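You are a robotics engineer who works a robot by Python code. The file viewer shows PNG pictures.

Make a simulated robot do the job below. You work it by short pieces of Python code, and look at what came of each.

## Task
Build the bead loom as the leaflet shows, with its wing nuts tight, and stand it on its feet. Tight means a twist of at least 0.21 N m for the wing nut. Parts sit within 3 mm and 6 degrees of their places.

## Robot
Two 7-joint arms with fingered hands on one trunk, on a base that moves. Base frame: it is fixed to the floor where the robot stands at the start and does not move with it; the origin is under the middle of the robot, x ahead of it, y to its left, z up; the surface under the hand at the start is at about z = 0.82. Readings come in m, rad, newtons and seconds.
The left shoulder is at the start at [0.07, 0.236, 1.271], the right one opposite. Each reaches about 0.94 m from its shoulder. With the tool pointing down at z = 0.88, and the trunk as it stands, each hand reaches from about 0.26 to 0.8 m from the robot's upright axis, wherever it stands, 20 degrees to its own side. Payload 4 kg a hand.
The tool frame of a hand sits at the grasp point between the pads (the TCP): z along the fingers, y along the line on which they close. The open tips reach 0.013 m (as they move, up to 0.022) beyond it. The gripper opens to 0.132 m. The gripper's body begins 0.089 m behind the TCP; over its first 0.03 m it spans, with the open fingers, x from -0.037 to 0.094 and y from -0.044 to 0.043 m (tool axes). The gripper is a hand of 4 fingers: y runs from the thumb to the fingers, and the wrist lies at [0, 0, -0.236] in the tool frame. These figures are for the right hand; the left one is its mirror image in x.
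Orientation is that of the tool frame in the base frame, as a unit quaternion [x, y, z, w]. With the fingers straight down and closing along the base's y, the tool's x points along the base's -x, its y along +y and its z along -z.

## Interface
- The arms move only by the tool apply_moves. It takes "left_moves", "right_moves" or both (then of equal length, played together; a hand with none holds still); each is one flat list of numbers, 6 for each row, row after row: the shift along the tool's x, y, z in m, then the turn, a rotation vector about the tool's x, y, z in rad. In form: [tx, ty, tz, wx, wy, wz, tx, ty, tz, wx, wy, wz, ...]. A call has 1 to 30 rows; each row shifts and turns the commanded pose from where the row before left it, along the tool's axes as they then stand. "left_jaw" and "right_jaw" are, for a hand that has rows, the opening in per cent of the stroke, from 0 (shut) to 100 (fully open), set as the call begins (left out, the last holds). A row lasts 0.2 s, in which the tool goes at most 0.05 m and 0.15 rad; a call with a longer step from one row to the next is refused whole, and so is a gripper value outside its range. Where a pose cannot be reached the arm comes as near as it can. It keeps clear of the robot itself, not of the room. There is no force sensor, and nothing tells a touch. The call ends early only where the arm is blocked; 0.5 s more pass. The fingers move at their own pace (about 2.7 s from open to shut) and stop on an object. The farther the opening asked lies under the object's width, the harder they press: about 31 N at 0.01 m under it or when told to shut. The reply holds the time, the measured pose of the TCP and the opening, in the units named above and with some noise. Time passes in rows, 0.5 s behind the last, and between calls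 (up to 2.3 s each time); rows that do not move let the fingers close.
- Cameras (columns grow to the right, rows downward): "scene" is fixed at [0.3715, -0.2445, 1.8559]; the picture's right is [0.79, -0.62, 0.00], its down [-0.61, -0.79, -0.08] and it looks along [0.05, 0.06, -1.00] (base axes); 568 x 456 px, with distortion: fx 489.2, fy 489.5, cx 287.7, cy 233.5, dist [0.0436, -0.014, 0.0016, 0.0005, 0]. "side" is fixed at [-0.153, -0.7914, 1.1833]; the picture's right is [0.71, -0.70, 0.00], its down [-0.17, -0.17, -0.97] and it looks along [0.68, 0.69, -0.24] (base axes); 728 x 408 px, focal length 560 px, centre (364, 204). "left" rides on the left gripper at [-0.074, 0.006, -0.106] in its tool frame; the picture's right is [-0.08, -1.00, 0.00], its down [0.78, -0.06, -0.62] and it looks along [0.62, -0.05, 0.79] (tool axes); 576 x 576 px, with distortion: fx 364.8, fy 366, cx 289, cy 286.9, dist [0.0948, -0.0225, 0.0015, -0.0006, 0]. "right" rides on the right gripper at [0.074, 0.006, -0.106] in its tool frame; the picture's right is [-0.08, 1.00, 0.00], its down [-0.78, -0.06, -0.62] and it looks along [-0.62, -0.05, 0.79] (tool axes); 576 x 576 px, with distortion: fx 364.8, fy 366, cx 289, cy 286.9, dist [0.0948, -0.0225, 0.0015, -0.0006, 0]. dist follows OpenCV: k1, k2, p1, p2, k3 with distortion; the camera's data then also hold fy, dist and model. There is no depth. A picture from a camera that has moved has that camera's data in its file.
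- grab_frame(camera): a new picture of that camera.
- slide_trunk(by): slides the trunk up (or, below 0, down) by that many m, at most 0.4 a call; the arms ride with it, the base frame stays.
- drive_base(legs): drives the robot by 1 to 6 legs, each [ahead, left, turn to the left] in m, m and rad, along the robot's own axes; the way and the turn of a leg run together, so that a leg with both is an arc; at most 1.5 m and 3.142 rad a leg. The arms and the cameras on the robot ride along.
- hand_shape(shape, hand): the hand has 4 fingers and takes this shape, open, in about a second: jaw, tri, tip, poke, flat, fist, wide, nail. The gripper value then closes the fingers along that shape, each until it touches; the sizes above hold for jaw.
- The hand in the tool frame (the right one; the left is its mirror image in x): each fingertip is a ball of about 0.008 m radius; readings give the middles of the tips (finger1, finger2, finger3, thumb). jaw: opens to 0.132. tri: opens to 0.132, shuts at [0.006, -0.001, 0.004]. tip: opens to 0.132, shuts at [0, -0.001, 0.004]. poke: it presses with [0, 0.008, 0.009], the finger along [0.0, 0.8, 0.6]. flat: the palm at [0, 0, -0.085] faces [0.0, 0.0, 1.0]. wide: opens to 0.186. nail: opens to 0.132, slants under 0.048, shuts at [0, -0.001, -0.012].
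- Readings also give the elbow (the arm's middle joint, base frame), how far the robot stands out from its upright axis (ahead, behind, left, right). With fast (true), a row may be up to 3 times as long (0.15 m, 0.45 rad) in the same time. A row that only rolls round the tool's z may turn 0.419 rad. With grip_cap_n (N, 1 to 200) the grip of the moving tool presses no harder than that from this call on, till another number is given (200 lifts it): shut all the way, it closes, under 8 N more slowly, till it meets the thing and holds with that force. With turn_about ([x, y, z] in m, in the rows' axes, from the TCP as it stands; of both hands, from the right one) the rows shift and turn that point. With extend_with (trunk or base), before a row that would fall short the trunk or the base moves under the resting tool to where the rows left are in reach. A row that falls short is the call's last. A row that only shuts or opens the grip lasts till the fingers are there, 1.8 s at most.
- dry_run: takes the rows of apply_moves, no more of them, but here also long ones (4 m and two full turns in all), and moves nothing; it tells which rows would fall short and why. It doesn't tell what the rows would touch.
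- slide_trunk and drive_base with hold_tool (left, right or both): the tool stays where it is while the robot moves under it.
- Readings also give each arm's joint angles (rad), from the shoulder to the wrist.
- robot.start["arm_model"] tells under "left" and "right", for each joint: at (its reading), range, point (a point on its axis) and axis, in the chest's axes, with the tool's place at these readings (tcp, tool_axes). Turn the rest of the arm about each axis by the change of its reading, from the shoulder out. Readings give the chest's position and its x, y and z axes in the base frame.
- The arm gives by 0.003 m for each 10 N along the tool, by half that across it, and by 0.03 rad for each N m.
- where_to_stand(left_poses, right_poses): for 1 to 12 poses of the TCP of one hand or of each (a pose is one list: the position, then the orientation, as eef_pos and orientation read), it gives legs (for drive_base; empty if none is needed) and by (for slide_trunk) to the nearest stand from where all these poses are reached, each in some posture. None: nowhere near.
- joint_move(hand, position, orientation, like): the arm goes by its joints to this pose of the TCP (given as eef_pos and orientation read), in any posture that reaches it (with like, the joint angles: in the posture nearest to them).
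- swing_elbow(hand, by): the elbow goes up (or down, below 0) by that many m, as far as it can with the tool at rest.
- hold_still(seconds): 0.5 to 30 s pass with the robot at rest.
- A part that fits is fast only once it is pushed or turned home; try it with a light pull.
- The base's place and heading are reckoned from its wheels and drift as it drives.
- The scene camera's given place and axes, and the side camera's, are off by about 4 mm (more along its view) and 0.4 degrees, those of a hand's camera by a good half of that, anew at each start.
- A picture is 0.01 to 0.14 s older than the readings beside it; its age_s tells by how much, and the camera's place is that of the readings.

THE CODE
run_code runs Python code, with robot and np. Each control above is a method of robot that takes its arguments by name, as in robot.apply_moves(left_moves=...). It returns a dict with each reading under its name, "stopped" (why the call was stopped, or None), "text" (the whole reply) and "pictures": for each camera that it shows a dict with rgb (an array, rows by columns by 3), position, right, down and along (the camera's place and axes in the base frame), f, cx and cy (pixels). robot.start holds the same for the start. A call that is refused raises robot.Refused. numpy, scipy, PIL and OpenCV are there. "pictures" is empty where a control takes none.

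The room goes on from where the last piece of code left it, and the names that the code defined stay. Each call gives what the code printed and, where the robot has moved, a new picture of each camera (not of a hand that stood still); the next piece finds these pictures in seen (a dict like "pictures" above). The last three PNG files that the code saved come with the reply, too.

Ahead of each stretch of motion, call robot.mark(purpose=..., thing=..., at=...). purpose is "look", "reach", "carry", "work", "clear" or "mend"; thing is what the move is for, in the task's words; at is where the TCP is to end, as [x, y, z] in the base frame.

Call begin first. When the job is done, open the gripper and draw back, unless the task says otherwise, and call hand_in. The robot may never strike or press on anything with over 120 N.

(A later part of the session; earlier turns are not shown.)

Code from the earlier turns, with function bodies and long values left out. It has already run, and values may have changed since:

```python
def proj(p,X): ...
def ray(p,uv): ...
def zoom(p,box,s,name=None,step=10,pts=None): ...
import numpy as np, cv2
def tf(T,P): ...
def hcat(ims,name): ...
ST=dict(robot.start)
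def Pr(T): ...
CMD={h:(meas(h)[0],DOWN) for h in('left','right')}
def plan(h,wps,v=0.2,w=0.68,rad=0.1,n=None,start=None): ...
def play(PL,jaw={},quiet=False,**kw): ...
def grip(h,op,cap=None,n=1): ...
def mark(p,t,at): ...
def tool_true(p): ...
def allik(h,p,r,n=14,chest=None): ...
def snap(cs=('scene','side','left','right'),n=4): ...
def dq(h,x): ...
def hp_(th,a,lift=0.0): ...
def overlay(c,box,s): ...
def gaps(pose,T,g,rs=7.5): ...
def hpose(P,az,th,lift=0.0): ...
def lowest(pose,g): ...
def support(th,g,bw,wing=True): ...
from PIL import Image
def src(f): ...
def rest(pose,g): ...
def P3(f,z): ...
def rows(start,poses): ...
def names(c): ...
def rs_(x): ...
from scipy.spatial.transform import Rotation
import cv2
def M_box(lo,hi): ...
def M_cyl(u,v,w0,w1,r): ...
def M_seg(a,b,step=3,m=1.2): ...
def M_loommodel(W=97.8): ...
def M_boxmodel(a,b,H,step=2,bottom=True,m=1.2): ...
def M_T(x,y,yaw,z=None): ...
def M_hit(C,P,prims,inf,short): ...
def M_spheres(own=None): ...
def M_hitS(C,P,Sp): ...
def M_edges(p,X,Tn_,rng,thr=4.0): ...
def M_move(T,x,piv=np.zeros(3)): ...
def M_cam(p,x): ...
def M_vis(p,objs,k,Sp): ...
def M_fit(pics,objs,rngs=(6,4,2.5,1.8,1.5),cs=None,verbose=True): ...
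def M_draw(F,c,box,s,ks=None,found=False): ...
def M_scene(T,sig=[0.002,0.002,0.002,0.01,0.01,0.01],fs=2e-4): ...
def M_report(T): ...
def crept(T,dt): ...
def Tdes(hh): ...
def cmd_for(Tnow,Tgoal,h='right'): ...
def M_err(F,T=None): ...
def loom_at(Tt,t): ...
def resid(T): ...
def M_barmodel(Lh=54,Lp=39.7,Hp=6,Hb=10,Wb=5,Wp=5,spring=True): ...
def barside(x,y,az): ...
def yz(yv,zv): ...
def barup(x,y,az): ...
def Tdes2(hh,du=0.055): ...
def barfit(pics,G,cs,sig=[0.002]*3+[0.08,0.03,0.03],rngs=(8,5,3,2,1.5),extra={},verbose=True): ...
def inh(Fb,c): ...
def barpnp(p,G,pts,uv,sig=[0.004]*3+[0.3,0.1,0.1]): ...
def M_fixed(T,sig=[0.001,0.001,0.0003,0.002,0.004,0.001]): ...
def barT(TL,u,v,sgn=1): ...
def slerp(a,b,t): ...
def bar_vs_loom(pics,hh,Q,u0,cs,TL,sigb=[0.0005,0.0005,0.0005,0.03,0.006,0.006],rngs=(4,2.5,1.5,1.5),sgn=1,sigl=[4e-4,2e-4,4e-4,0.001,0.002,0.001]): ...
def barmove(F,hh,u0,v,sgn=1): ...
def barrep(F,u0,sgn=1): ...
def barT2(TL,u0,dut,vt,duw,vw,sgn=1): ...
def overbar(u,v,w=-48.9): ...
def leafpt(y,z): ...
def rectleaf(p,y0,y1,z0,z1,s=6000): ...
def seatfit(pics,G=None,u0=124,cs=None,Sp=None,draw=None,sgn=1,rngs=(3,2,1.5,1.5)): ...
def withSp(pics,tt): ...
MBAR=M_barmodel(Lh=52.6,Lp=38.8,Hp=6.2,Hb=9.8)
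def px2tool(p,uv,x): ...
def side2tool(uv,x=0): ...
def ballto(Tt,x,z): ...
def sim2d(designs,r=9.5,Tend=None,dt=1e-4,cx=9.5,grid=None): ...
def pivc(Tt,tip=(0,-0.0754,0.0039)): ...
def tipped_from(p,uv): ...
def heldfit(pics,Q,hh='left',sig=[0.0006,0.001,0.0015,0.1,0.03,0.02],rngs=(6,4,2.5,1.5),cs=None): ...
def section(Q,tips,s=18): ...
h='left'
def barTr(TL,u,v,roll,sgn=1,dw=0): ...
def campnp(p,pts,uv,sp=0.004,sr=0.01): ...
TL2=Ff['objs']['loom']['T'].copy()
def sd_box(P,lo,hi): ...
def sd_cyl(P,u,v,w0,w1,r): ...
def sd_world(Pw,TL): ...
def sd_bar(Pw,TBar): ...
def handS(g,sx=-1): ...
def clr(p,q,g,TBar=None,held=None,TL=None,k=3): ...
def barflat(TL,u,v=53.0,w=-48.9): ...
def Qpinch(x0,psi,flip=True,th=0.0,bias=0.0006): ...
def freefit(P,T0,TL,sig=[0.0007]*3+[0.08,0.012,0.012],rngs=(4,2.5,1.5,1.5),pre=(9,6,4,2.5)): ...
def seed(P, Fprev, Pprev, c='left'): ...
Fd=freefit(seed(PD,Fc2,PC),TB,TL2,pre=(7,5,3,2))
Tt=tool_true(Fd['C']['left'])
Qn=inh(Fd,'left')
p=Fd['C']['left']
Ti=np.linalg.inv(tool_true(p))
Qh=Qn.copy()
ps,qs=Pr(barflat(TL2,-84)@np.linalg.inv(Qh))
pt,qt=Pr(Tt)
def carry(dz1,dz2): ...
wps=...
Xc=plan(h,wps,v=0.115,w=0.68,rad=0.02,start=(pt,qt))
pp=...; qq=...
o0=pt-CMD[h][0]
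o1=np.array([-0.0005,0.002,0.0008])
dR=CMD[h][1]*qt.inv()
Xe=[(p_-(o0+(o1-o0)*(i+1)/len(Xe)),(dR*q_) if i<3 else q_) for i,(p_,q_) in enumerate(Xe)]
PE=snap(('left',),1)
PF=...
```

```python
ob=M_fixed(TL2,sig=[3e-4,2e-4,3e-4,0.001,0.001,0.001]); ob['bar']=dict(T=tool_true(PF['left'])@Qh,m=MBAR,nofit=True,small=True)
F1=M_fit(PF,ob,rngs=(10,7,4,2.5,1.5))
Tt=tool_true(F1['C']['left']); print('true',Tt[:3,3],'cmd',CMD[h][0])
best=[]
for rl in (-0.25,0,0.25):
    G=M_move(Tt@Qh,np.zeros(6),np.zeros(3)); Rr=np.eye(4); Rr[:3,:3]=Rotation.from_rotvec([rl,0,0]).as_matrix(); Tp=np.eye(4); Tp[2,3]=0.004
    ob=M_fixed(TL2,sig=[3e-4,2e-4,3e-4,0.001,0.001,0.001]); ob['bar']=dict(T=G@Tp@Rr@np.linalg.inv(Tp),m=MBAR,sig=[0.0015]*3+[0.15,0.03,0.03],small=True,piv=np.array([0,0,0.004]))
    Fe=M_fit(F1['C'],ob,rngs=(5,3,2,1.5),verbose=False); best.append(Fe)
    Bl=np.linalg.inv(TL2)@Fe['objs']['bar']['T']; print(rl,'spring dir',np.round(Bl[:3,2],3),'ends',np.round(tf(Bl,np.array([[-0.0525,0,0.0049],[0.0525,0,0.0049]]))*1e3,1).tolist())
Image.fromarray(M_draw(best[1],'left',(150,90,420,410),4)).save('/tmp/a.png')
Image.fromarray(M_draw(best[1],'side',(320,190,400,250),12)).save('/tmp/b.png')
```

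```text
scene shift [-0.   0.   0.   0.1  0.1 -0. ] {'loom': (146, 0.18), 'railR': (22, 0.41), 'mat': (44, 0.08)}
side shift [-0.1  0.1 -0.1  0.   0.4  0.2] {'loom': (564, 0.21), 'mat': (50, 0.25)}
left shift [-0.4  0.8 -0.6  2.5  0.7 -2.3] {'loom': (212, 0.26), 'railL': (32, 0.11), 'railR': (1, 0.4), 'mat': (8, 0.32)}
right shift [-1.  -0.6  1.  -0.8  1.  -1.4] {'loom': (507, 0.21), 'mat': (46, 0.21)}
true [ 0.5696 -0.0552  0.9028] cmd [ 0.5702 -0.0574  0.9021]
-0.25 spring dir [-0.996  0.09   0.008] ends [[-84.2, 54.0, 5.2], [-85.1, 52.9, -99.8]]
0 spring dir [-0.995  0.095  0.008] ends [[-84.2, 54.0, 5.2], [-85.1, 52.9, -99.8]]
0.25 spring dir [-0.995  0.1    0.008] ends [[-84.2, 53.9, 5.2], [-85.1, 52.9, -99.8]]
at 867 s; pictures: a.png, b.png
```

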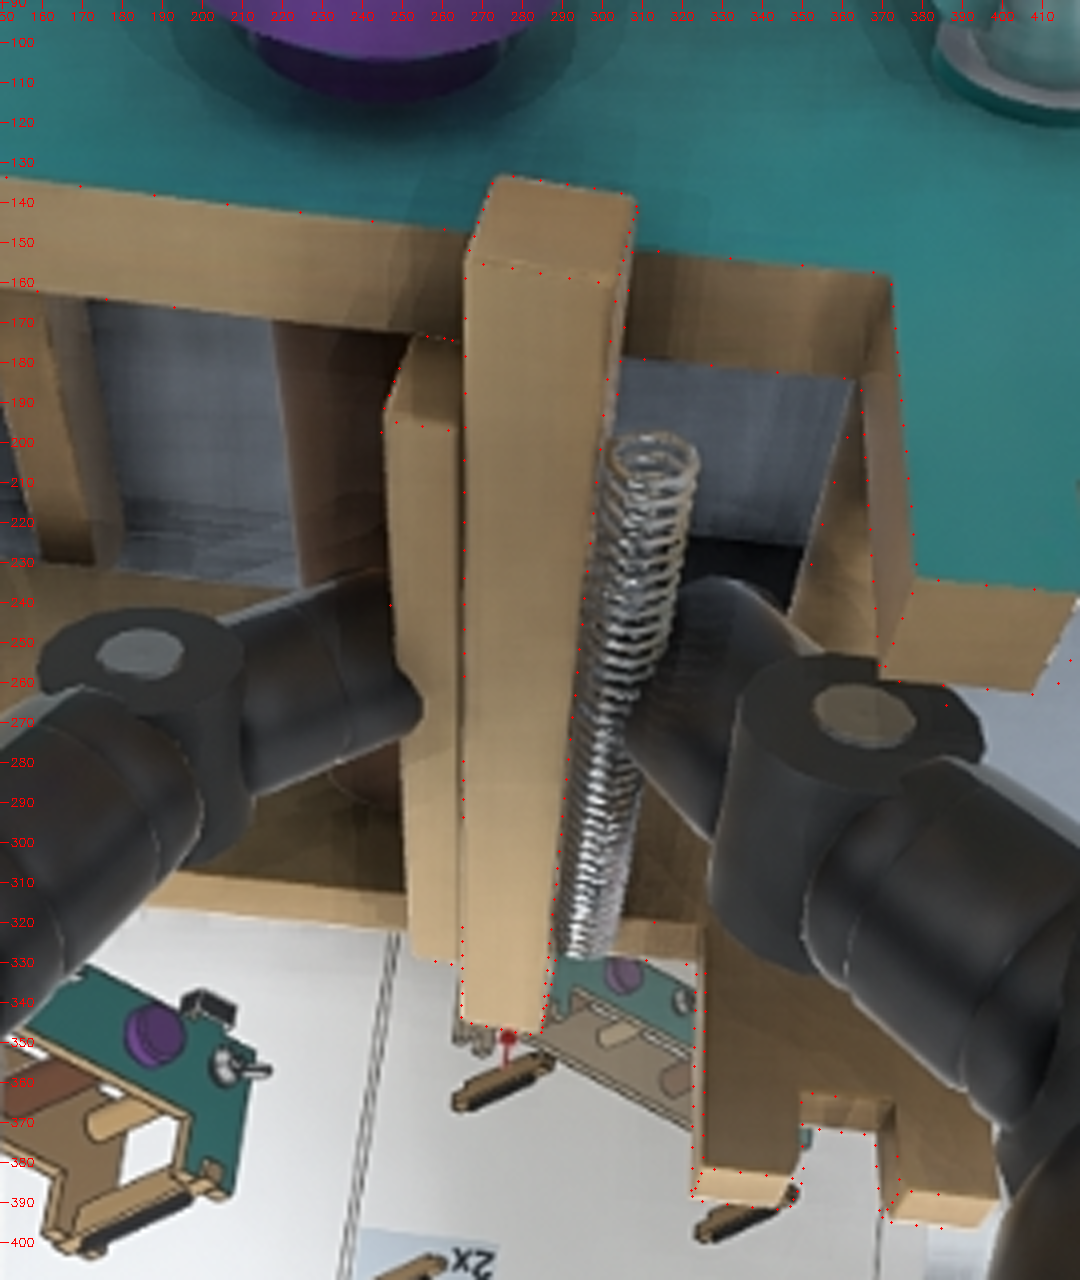

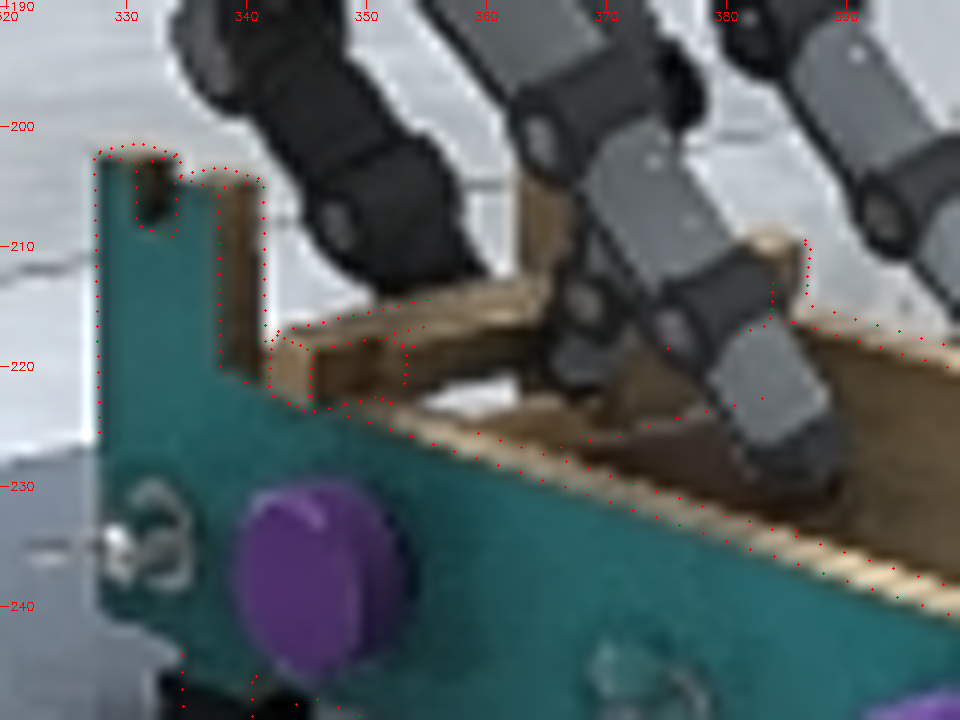

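```python
Fe=best[1]; TBn=Fe['objs']['bar']['T'].copy()
Bl=np.linalg.inv(TL2)@TBn; print(np.round(Bl[:3]*[1,1,1,1000],3))
TBf=barflat(TL2,-84.6,53.0,-47.3)
def Qend(a,zb=5.5):
    # bar in tool: x_bar=-tool y (far end at the thumb); approach tilted by a from +y_bar toward -z_bar
    Q=np.eye(4);Q[:3,0]=[0,-1,0];z=np.array([-np.cos(a),0,-np.sin(a)]);Q[:3,2]=z;Q[:3,1]=np.cross(z,Q[:3,0]);Q[:3,3]=np.array([0,0,0.0055])-zb*1e-3*z;return Q
for a in (0.6,0.785,0.95):
    Q=Qend(a);p1,q1=Pr(TBf@np.linalg.inv(Q));print('a',a,'pick',np.round(p1,4),np.round(q1.as_matrix().T,2).tolist());print(clr(p1,q1,120,TBf,k=5));print(clr(p1,q1,103,None,k=4));_=allik('left',p1,q1)
    p2,q2=Pr(barT(TL2,-124,68,-1)@np.linalg.inv(Q));print('   place',np.round(p2,4),np.round(q2.as_matrix().T,2).tolist(),'wrist',np.round(p2+q2.apply([0,0,-0.236]),3));print(clr(p2,q2,103,None,k=4));_=allik('left',p2,q2)
```

```text
[[ -0.009  -0.095  -0.995 -79.752]
 [ -0.01   -0.995   0.095  52.998]
 [ -1.      0.011   0.008 -47.351]]
a 0.6 pick [ 0.5774 -0.0521  0.9029] [[-0.06, -0.82, 0.57], [-1.0, 0.07, 0.0], [-0.04, -0.57, -0.82]]
[(6.4, 'spare-tealpost'), (7.3, 'thumb-bar'), (8.9, 'thumb-woodpost'), (9.5, 'finger-knob'), (10.5, 'thumb-wood')]
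[(2.7, 'thumb-wood'), (3.4, 'thumb-woodpost'), (5.4, 'finger-teal'), (6.4, 'spare-tealpost')]
    left [ 1.27  0.37 -1.41  1.33 -1.1   0.12 -0.73] mg 0.36 elbow [0.39 0.33 1.18]
    left [ 0.55 -0.37 -0.17  1.36  1.01 -2.01  2.47] mg 0.00 elbow [0.27 0.11 1.01]
   place [ 0.5812 -0.0211  0.9219] [[-0.04, -0.57, -0.82], [-1.0, 0.07, 0.0], [0.06, 0.82, -0.57]] wrist [ 0.568 -0.215  1.056]
[(2.6, 'finger-tealpost'), (2.6, 'thumb-woodpost'), (19.5, 'thumb-wood'), (20.2, 'finger-teal')]
a 0.785 pick [ 0.5775 -0.0513  0.9022] [[-0.05, -0.7, 0.71], [-1.0, 0.07, 0.0], [-0.05, -0.71, -0.71]]
[(0.8, 'spare-tealpost'), (7.3, 'thumb-bar'), (8.3, 'thumb-woodpost'), (9.5, 'finger-knob'), (10.4, 'thumb-wood')]
[(0.8, 'spare-tealpost'), (2.5, 'thumb-woodpost'), (2.6, 'thumb-wood'), (5.4, 'finger-teal')]
    left [ 1.25  0.46 -1.49  1.37 -0.89  0.29 -0.75] mg 0.58 elbow [0.38 0.36 1.17]
   place [ 0.5812 -0.0204  0.9226] [[-0.05, -0.71, -0.71], [-1.0, 0.07, 0.0], [0.05, 0.7, -0.71]] wrist [ 0.57  -0.187  1.09 ]
[(2.6, 'finger-tealpost'), (2.6, 'thumb-woodpost'), (19.7, 'thumb-wood'), (20.3, 'finger-teal')]
a 0.95 pick [ 0.5775 -0.0507  0.9015] [[-0.04, -0.58, 0.81], [-1.0, 0.07, 0.0], [-0.06, -0.81, -0.58]]
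[(2.8, 'spare-tealpost'), (4.5, 'thumb-woodpost'), (7.3, 'thumb-bar'), (9.5, 'finger-knob'), (10.4, 'thumb-wood')]
[(2.1, 'thumb-woodpost'), (2.5, 'thumb-wood'), (2.8, 'spare-tealpost'), (5.4, 'finger-teal')]
    left [ 1.24  0.51 -1.58  1.37 -0.67  0.44 -0.74] mg 0.79 elbow [0.37 0.38 1.17]
    left [ 1.05  0.47 -1.22  1.3  -0.97  0.31 -0.94] mg 0.50 elbow [0.36 0.37 1.12]
    left [ 1.66 -0.36  2.57  1.14  1.45 -0.15  0.68] mg 0.00 elbow [0.4  0.13 1.28]
   place [ 0.5813 -0.0198  0.9232] [[-0.06, -0.81, -0.58], [-1.0, 0.07, 0.0], [0.04, 0.58, -0.81]] wrist [ 0.572 -0.156  1.116]
[(2.6, 'finger-tealpost'), (2.6, 'thumb-woodpost'), (19.8, 'thumb-wood'), (20.3, 'finger-teal')]
at 867 s; pictures: none, as the robot has not moved
```

```python
for a in (0.35,0.5,0.6):
    Q=Qend(a);p1,q1=Pr(TBf@np.linalg.inv(Q));print('a',a,'pick',np.round(p1,4),np.round(q1.as_matrix().T,2).tolist());print(clr(p1,q1,122,TBf,k=5));print(clr(p1,q1,103,None,k=4));_=allik('left',p1,q1)
    p2,q2=Pr(barT(TL2,-124,68,1)@np.linalg.inv(Q));print('   place',np.round(p2,4),np.round(q2.as_matrix().T,2).tolist(),'wrist',np.round(p2+q2.apply([0,0,-0.236]),3),'turn',(q2*q1.inv()).magnitude());print(clr(p2,q2,103,None,k=4));_=allik('left',p2,q2)
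```

```text
a 0.35 pick [ 0.5774 -0.0533  0.9035] [[-0.06, -0.94, 0.35], [-1.0, 0.07, 0.0], [-0.02, -0.34, -0.94]]
[(8.3, 'thumb-bar'), (9.6, 'finger-knob'), (11.5, 'thumb-wood'), (12.9, 'thumb-woodpost'), (14.7, 'finger-teal')]
[(2.8, 'thumb-wood'), (5.5, 'finger-teal'), (7.8, 'thumb-woodpost'), (9.5, 'finger-knob')]
    left [ 1.49  0.22 -1.68  1.29 -1.13  0.15 -0.55] mg 0.33 elbow [0.42 0.28 1.24]
    left [ 0.6  -0.28 -0.43  1.35  0.92 -2.01  2.74] mg 0.00 elbow [0.28 0.13 1.02]
   place [ 0.5818 -0.0114  0.9206] [[0.02, 0.34, -0.94], [1.0, -0.07, -0.0], [-0.06, -0.94, -0.34]] wrist [0.597 0.21  1.001] turn 3.141592653589793
[(2.6, 'finger-woodpost'), (2.6, 'thumb-tealpost'), (19.2, 'thumb-teal'), (20.1, 'finger-wood')]
    left [ 1.02  0.58 -1.29  1.27 -0.77  0.66  2.17] mg 0.70 elbow [0.34 0.4  1.12]
    left [ 0.88  0.49 -0.93  1.18 -1.1   0.5   1.94] mg 0.36 elbow [0.33 0.38 1.08]
a 0.5 pick [ 0.5774 -0.0526  0.9032] [[-0.06, -0.87, 0.48], [-1.0, 0.07, 0.0], [-0.03, -0.48, -0.88]]
[(8.3, 'thumb-bar'), (9.6, 'finger-knob'), (10.1, 'spare-tealpost'), (10.6, 'thumb-woodpost'), (11.5, 'thumb-wood')]
[(2.8, 'thumb-wood'), (4.8, 'thumb-woodpost'), (5.4, 'finger-teal'), (9.5, 'finger-knob')]
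    left [ 1.42  0.32 -1.61  1.34 -1.04  0.17 -0.61] mg 0.42 elbow [0.41 0.32 1.22]
    left [ 0.57 -0.33 -0.29  1.36  0.99 -2.01  2.57] mg 0.00 elbow [0.27 0.12 1.01]
   place [ 0.5818 -0.0118  0.9214] [[0.03, 0.48, -0.88], [1.0, -0.07, -0.0], [-0.06, -0.88, -0.48]] wrist [0.596 0.195 1.034] turn 3.141592653589793
[(2.6, 'finger-woodpost'), (2.6, 'thumb-tealpost'), (19.4, 'thumb-teal'), (20.2, 'finger-wood')]
    left [ 1.05  0.57 -1.23  1.32 -0.91  0.48  2.17] mg 0.55 elbow [0.34 0.4  1.13]
    left [ 0.91  0.48 -0.92  1.25 -1.17  0.33  2.01] mg 0.30 elbow [0.34 0.37 1.09]
a 0.6 pick [ 0.5774 -0.0521  0.9029] [[-0.06, -0.82, 0.57], [-1.0, 0.07, 0.0], [-0.04, -0.57, -0.82]]
[(6.4, 'spare-tealpost'), (8.2, 'thumb-bar'), (9.6, 'finger-knob'), (9.6, 'thumb-woodpost'), (11.5, 'thumb-wood')]
[(2.7, 'thumb-wood'), (3.4, 'thumb-woodpost'), (5.4, 'finger-teal'), (6.4, 'spare-tealpost')]
    left [ 1.27  0.37 -1.41  1.33 -1.1   0.12 -0.73] mg 0.36 elbow [0.39 0.33 1.18]
    left [ 0.55 -0.37 -0.17  1.36  1.01 -2.01  2.47] mg 0.00 elbow [0.27 0.11 1.01]
   place [ 0.5818 -0.012   0.9218] [[0.04, 0.56, -0.83], [1.0, -0.07, -0.0], [-0.06, -0.82, -0.56]] wrist [0.595 0.183 1.055] turn 3.141592653589793
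[(2.6, 'finger-woodpost'), (2.6, 'thumb-tealpost'), (19.5, 'thumb-teal'), (20.2, 'finger-wood')]
    left [ 1.11  0.57 -1.28  1.35 -0.94  0.41  2.23] mg 0.53 elbow [0.35 0.4  1.14]
at 867 s; pictures: none, as the robot has not moved
```

```python
Qe=Qend(0.4); p1,q1=Pr(TBf@np.linalg.inv(Qe)); z1=q1.apply([0,0,1])
p0,q0=CMD[h]; o1=np.array([-0.0005,0.0025,0.0008]); pc=p1-o1
wps=[(p0+[-0.003,0.001,0.03],q0),(np.array([0.573,-0.045,0.952]),slerp(q0,q1,0.35)),(pc-z1*0.05+[0,-0.005,0.002],slerp(q0,q1,0.93)),(pc-z1*0.025,q1),(pc-z1*0.004,q1)]
X=[(p0,q0)]*2+plan(h,wps,v=0.09,w=0.68,rad=0.02)
cl=[]
for i,(p_,q_) in enumerate(X):
    g=min(124,16+45*0.2*(i+1)); c=clr(p_+o1,q_,g,TBf,k=2); cl.append(c[0][0]); print(i,np.round(p_,3),round(g),c)
print(dq(h,X))
```

```text
0 [ 0.57  -0.057  0.902] 25 [(1.0, 'thumb-bar'), (9.8, 'finger-roller')]
1 [ 0.57  -0.057  0.902] 34 [(5.4, 'thumb-bar'), (11.0, 'finger-roller')]
2 [ 0.569 -0.057  0.917] 43 [(13.6, 'finger-bar'), (16.5, 'thumb-tealpost')]
3 [ 0.567 -0.056  0.933] 52 [(20.2, 'thumb-tealpost'), (27.3, 'finger-bar')]
4 [ 0.569 -0.053  0.937] 61 [(27.6, 'thumb-tealpost'), (32.3, 'finger-bar')]
5 [ 0.57  -0.051  0.942] 70 [(28.8, 'thumb-woodpost'), (35.9, 'thumb-tealpost')]
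6 [ 0.571 -0.048  0.947] 79 [(23.1, 'thumb-woodpost'), (41.2, 'finger-bar')]
7 [ 0.573 -0.045  0.951] 88 [(19.1, 'thumb-woodpost'), (44.9, 'finger-bar')]
8 [ 0.574 -0.044  0.952] 97 [(14.3, 'thumb-woodpost'), (43.1, 'thumb-wood')]
9 [ 0.575 -0.044  0.952] 106 [(12.1, 'thumb-woodpost'), (42.1, 'thumb-wood')]
10 [ 0.576 -0.043  0.951] 115 [(12.1, 'thumb-woodpost'), (42.1, 'thumb-wood')]
11 [ 0.576 -0.043  0.951] 124 [(14.3, 'thumb-woodpost'), (43.2, 'thumb-wood')]
12 [ 0.577 -0.042  0.951] 124 [(17.1, 'thumb-woodpost'), (40.6, 'finger-tealpost')]
13 [ 0.578 -0.042  0.951] 124 [(19.7, 'thumb-woodpost'), (34.8, 'finger-tealpost')]
14 [ 0.579 -0.041  0.951] 124 [(21.8, 'thumb-woodpost'), (29.5, 'finger-tealpost')]
15 [ 0.579 -0.044  0.937] 124 [(15.0, 'thumb-woodpost'), (20.8, 'finger-tealpost')]
16 [ 0.578 -0.048  0.92 ] 124 [(13.7, 'thumb-woodpost'), (14.6, 'thumb-bar')]
17 [ 0.578 -0.054  0.906] 124 [(9.5, 'thumb-bar'), (12.9, 'thumb-woodpost')]
every row is in reach
at 867 s; pictures: scene, side
```

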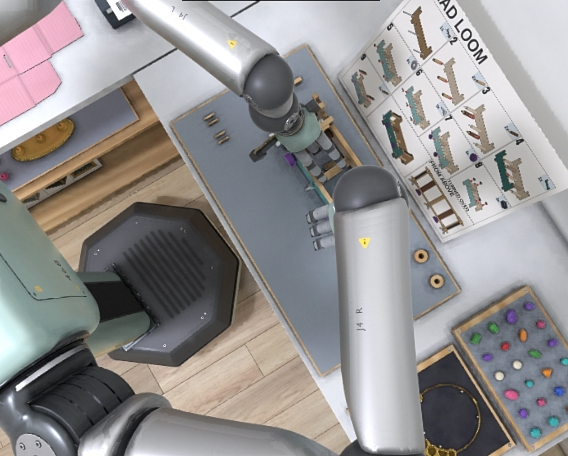

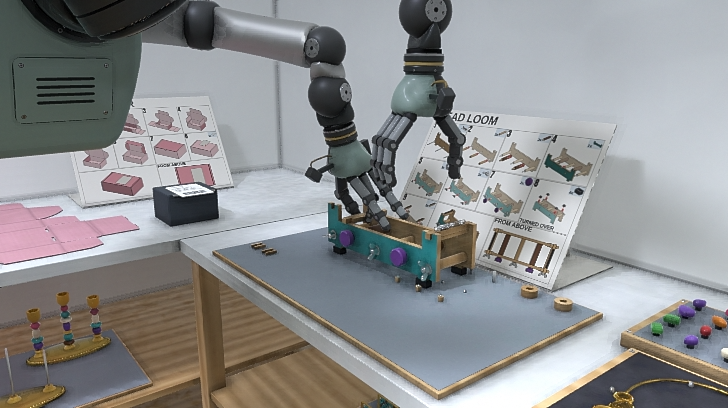

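```python
mark('mend','spring bar',X[-1][0])
r=play({h:X},{h:0.124},grip_cap_n=20)
PG=snap()
Image.fromarray(zoom(PG['left'],(60,100,520,420),2.6)).save('/tmp/a.png')
Image.fromarray(zoom(PG['side'],(300,160,420,260),8)).save('/tmp/b.png')
Image.fromarray(zoom(PG['right'],(230,280,430,450),5)).save('/tmp/c.png')
```

```text
t 873.1 rows 18
left pos [ 0.5792 -0.0528  0.9085] err mm [1.2 1.2 2.2] rot err mrad [-0.9 -0.3  3.7] open 0.1245 j [ 1.65  0.24 -1.93  1.4  -0.87  0.3  -0.39]
at 873 s; pictures: scene, left, side, a.png, b.png, c.png
```

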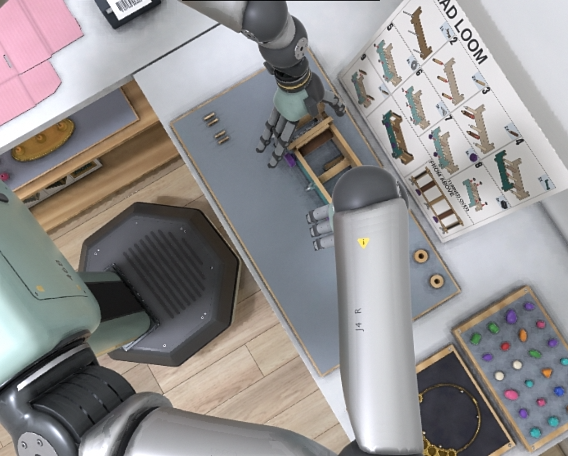

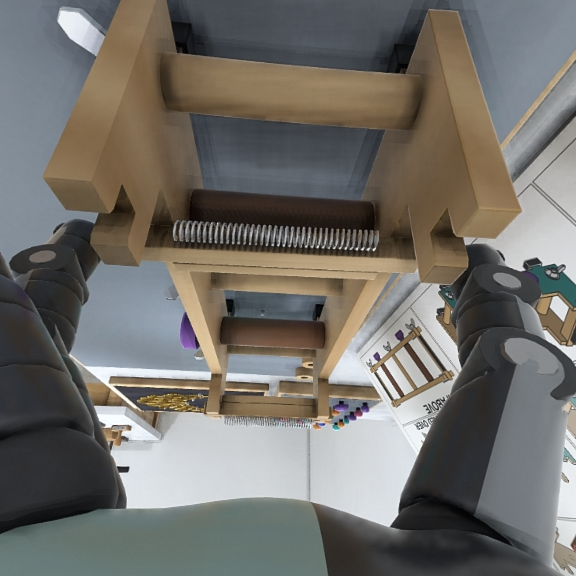

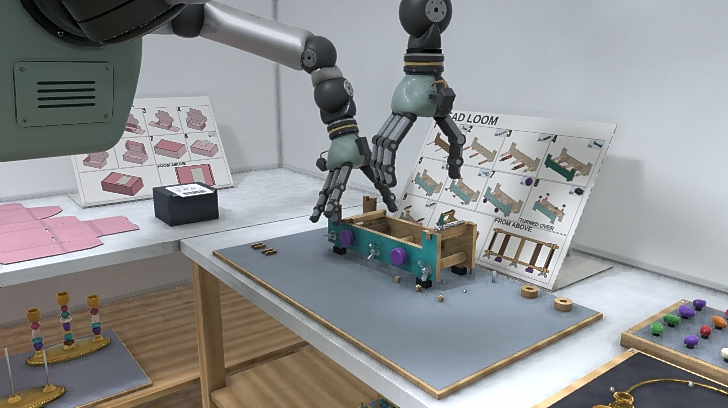

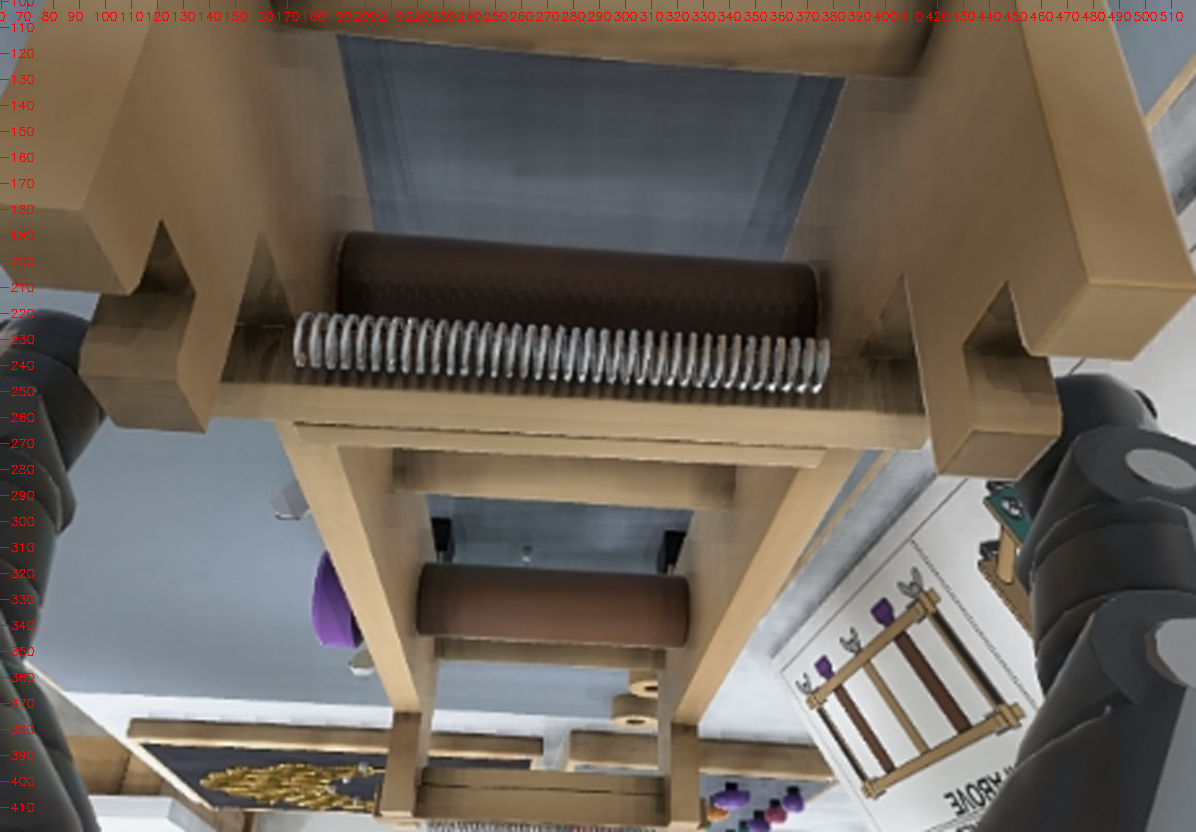

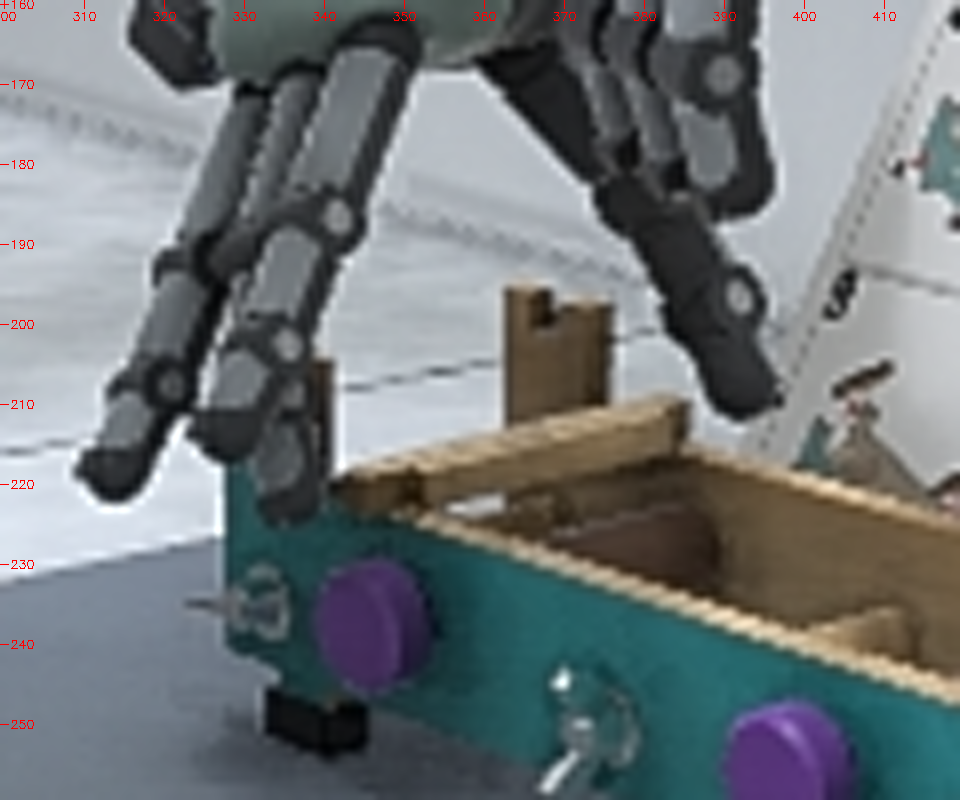

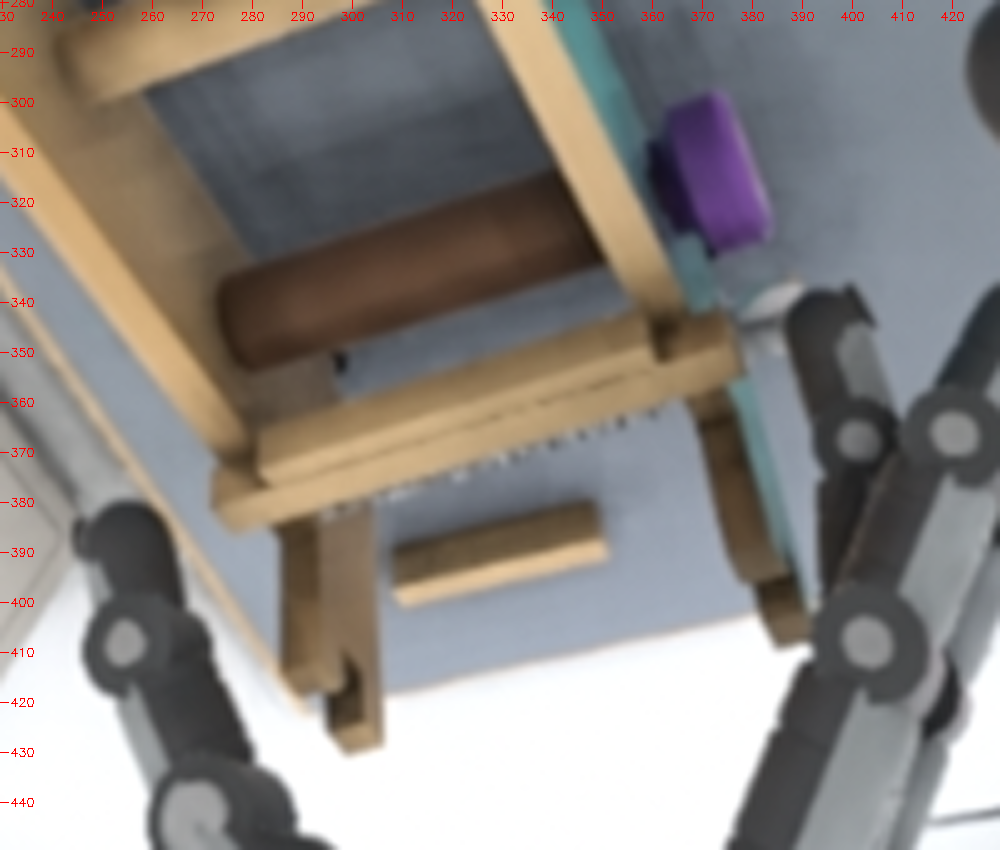

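```python
Fg=freefit(PG,TBf,TL2,sig=[0.0015,0.0003,0.0015,0.02,0.02,0.004],pre=(12,9,6,4,2.5))
Tg=Fg['objs']['bar']['T'].copy(); TLg=Fg['objs']['loom']['T']
Bl=np.linalg.inv(TLg)@Tg; print('spring dir',np.round(Bl[:3,2],3),'ends',np.round(tf(Bl,np.array([[-0.0525,0,0.0049],[0.0525,0,0.0049]]))*1e3,1).tolist())
Tt=tool_true(Fg['C']['left']); print('true',Tt[:3,3],'cmd',CMD[h][0],(Pr(Tt)[1]*CMD[h][1].inv()).as_rotvec()); Qn=inh(Fg,'left'); print(np.round(Qe[:3]*[1,1,1,1000],3))
tips=np.array(ST['left_fingertips'])[[1,3]]; print(tips); print('tips in bar',np.round(tf(np.linalg.inv(Qn),tips)*1e3,1))
Image.fromarray(M_draw(Fg,'left',(30,30,560,440),2.4)).save('/tmp/a.png')
def withtips(F,c,box,s):
    im=M_draw(F,c,box,s); p=F['C'][c]; W_=tf(tool_true(F['C']['left']),np.array(ST['left_fingertips'])[[1,3]])
    for w_,r_ in zip(W_,(0.0075,0.0095)):
        q=proj(p,w_[None])[0]; d=np.linalg.norm(w_-p['position']); cv2.circle(im,(int((q[0]-box[0]+0.5)*s),int((q[1]-box[1]+0.5)*s)),int(r_/d*p['f']*s),(0,255,0),1)
    return im
Image.fromarray(withtips(Fg,'right',(230,310,430,430),6)).save('/tmp/b.png')
Image.fromarray(withtips(Fg,'side',(320,190,410,240),13)).save('/tmp/c.png')
```

```text
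scene shift [-0.   0.  -0.   0.1  0.2  0. ] {'loom': (161, 0.16), 'railR': (22, 0.31), 'mat': (38, 0.14), 'bar': (152, 0.42)}
side shift [-0.   0.1 -0.   0.1  0.2  0.1] {'loom': (570, 0.21), 'mat': (51, 0.18), 'bar': (145, 0.29)}
left shift [-0.3  0.1 -0.1 -0.5  0.9  0.5] {'loom': (633, 0.15), 'mat': (10, 0.13), 'bar': (102, 0.2)}
right shift [-0.1 -0.   0.1 -0.1  0.3  0.9] {'loom': (655, 0.26), 'railL': (41, 0.28), 'mat': (55, 0.36), 'bar': (180, 0.32)}
spring dir [-1.     0.015  0.024] ends [[-83.6, 53.0, 5.5], [-86.1, 52.8, -99.4]]
true [ 0.5785 -0.0534  0.9076] cmd [ 0.578  -0.054   0.9063] [-0.0007  0.0017 -0.0027]
[[-0.027 -0.404 -0.914  3.03 ]
 [-1.     0.     0.03   1.762]
 [-0.012  0.915 -0.404 11.507]]
[[ 0.    -0.389 -0.921  5.066]
 [-1.     0.     0.     0.   ]
 [ 0.     0.921 -0.389  7.642]]
[[ 0.0002  0.07    0.0059]
 [ 0.     -0.0723  0.0039]]
tips in bar [[-68.1  -4.    6.9]
 [ 74.2  -5.7   3.6]]
at 873 s; pictures: a.png, b.png, c.png
```

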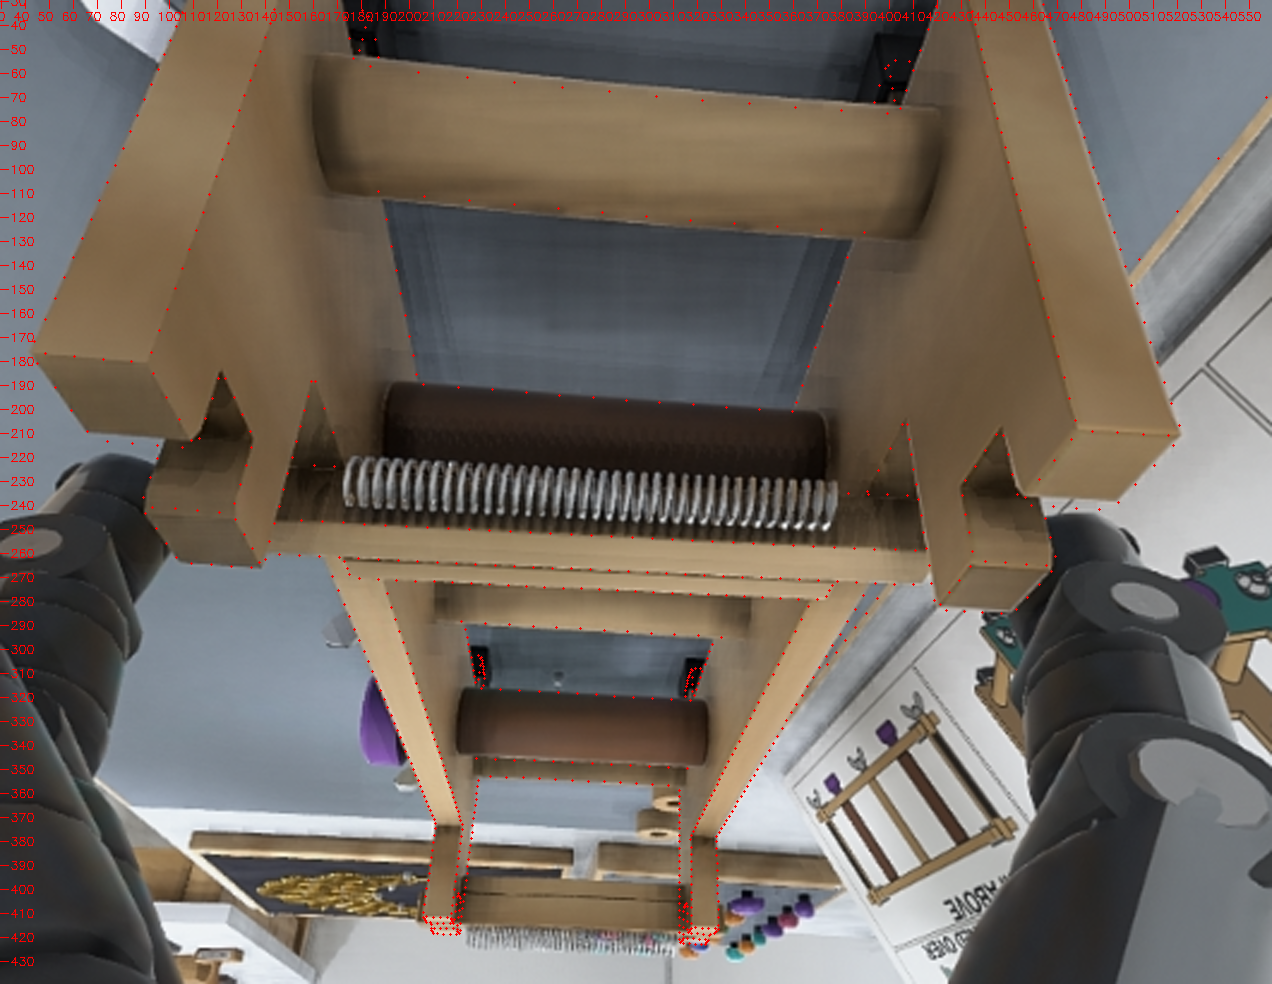

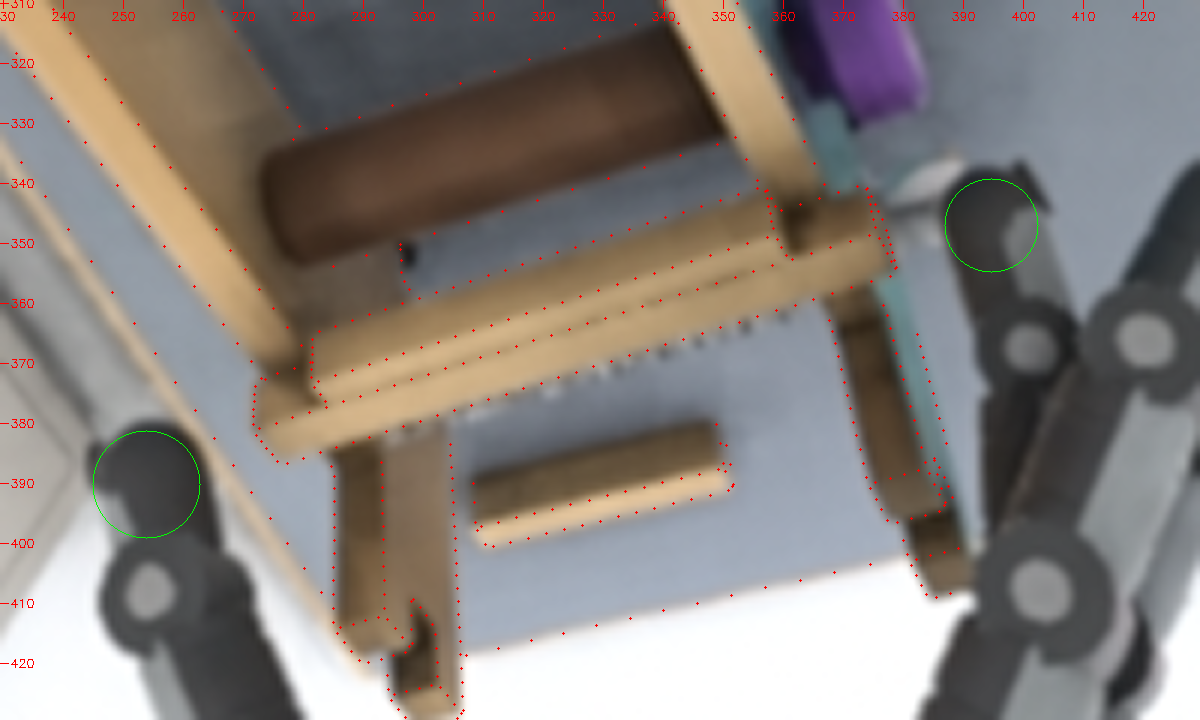

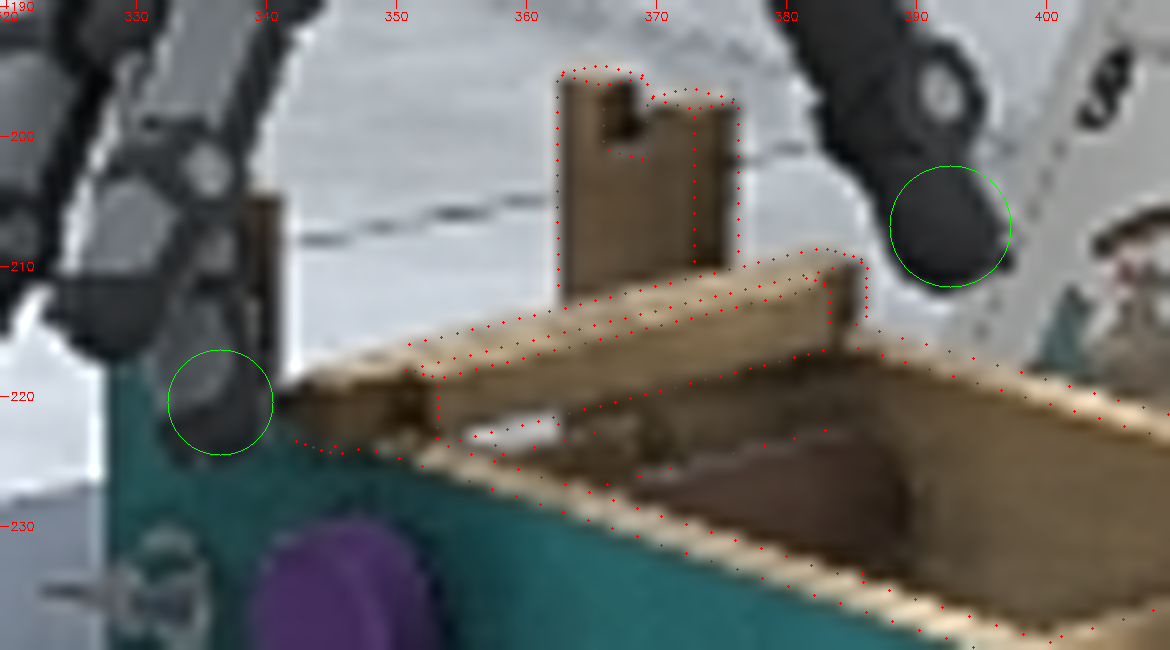

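```python
Qe2=Qend(0.4,5.1); Qe2[:3,3]+=[0,0.0016,0.0001]
goal=Tg@np.linalg.inv(Qe2)
pn,qn=cmd_for(Tt,goal,h); print(np.round((pn-CMD[h][0])*1e3,1),(qn*CMD[h][1].inv()).as_rotvec()); print(clr(*Pr(goal),104,None,k=4))
mark('mend','spring bar',pn)
r=play({h:plan(h,[(pn,qn)],v=0.02,n=2)},{h:0.114})
PH=snap()
Fh=freefit(seed(PH,Fg,PG),Tg,TL2,sig=[0.0005,0.0003,0.0005,0.01,0.005,0.003],pre=(8,6,4,2.5))
Tt=tool_true(Fh['C']['left']); Qn=inh(Fh,'left'); tips=np.array(ST['left_fingertips'])[[1,3]]; print('tips in bar',np.round(tf(np.linalg.inv(Qn),tips)*1e3,1))
Image.fromarray(withtips(Fh,'left',(30,130,560,340),2.4)).save('/tmp/a.png')
Image.fromarray(withtips(Fh,'right',(230,310,430,430),6)).save('/tmp/b.png')
Image.fromarray(withtips(Fh,'side',(320,190,410,240),13)).save('/tmp/c.png')
```

```text
[-0.4 -0.  -4.2] [ 0.0157 -0.0012  0.0297]
[(3.9, 'thumb-wood'), (5.2, 'finger-teal'), (6.8, 'thumb-woodpost'), (8.7, 'finger-knob')]
t 874.6 rows 2
left pos [ 0.5775 -0.052   0.9042] err mm [-0.1  2.   2.1] rot err mrad [ 0.7 -5.4  2.5] open 0.1122 j [ 1.65  0.24 -1.93  1.4  -0.88  0.27 -0.36]
scene shift [-0.1  0.  -0.  -0.   0.2  0. ] {'loom': (150, 0.14), 'railR': (23, 0.33), 'mat': (40, 0.14), 'bar': (146, 0.39)}
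side shift [-0.   0.1 -0.   0.   0.1  0.1] {'loom': (566, 0.22), 'mat': (51, 0.17), 'bar': (128, 0.31)}
left shift [-0.4  0.1 -0.  -0.1  0.1  0.7] {'loom': (647, 0.14), 'mat': (3, 0.35), 'bar': (96, 0.2)}
right shift [-0.2 -0.   0.2 -0.2  0.3  0.5] {'loom': (633, 0.23), 'railL': (41, 0.23), 'mat': (47, 0.23), 'bar': (148, 0.45)}
[[-0.005 -0.391 -0.921  5.966]
 [-1.     0.002  0.005  0.438]
 [-0.     0.921 -0.391  8.415]]
tips in bar [[-64.7  -1.2   7.2]
 [ 66.2  -2.    6.4]]
at 875 s; pictures: scene, left, side, a.png, b.png, c.png
```

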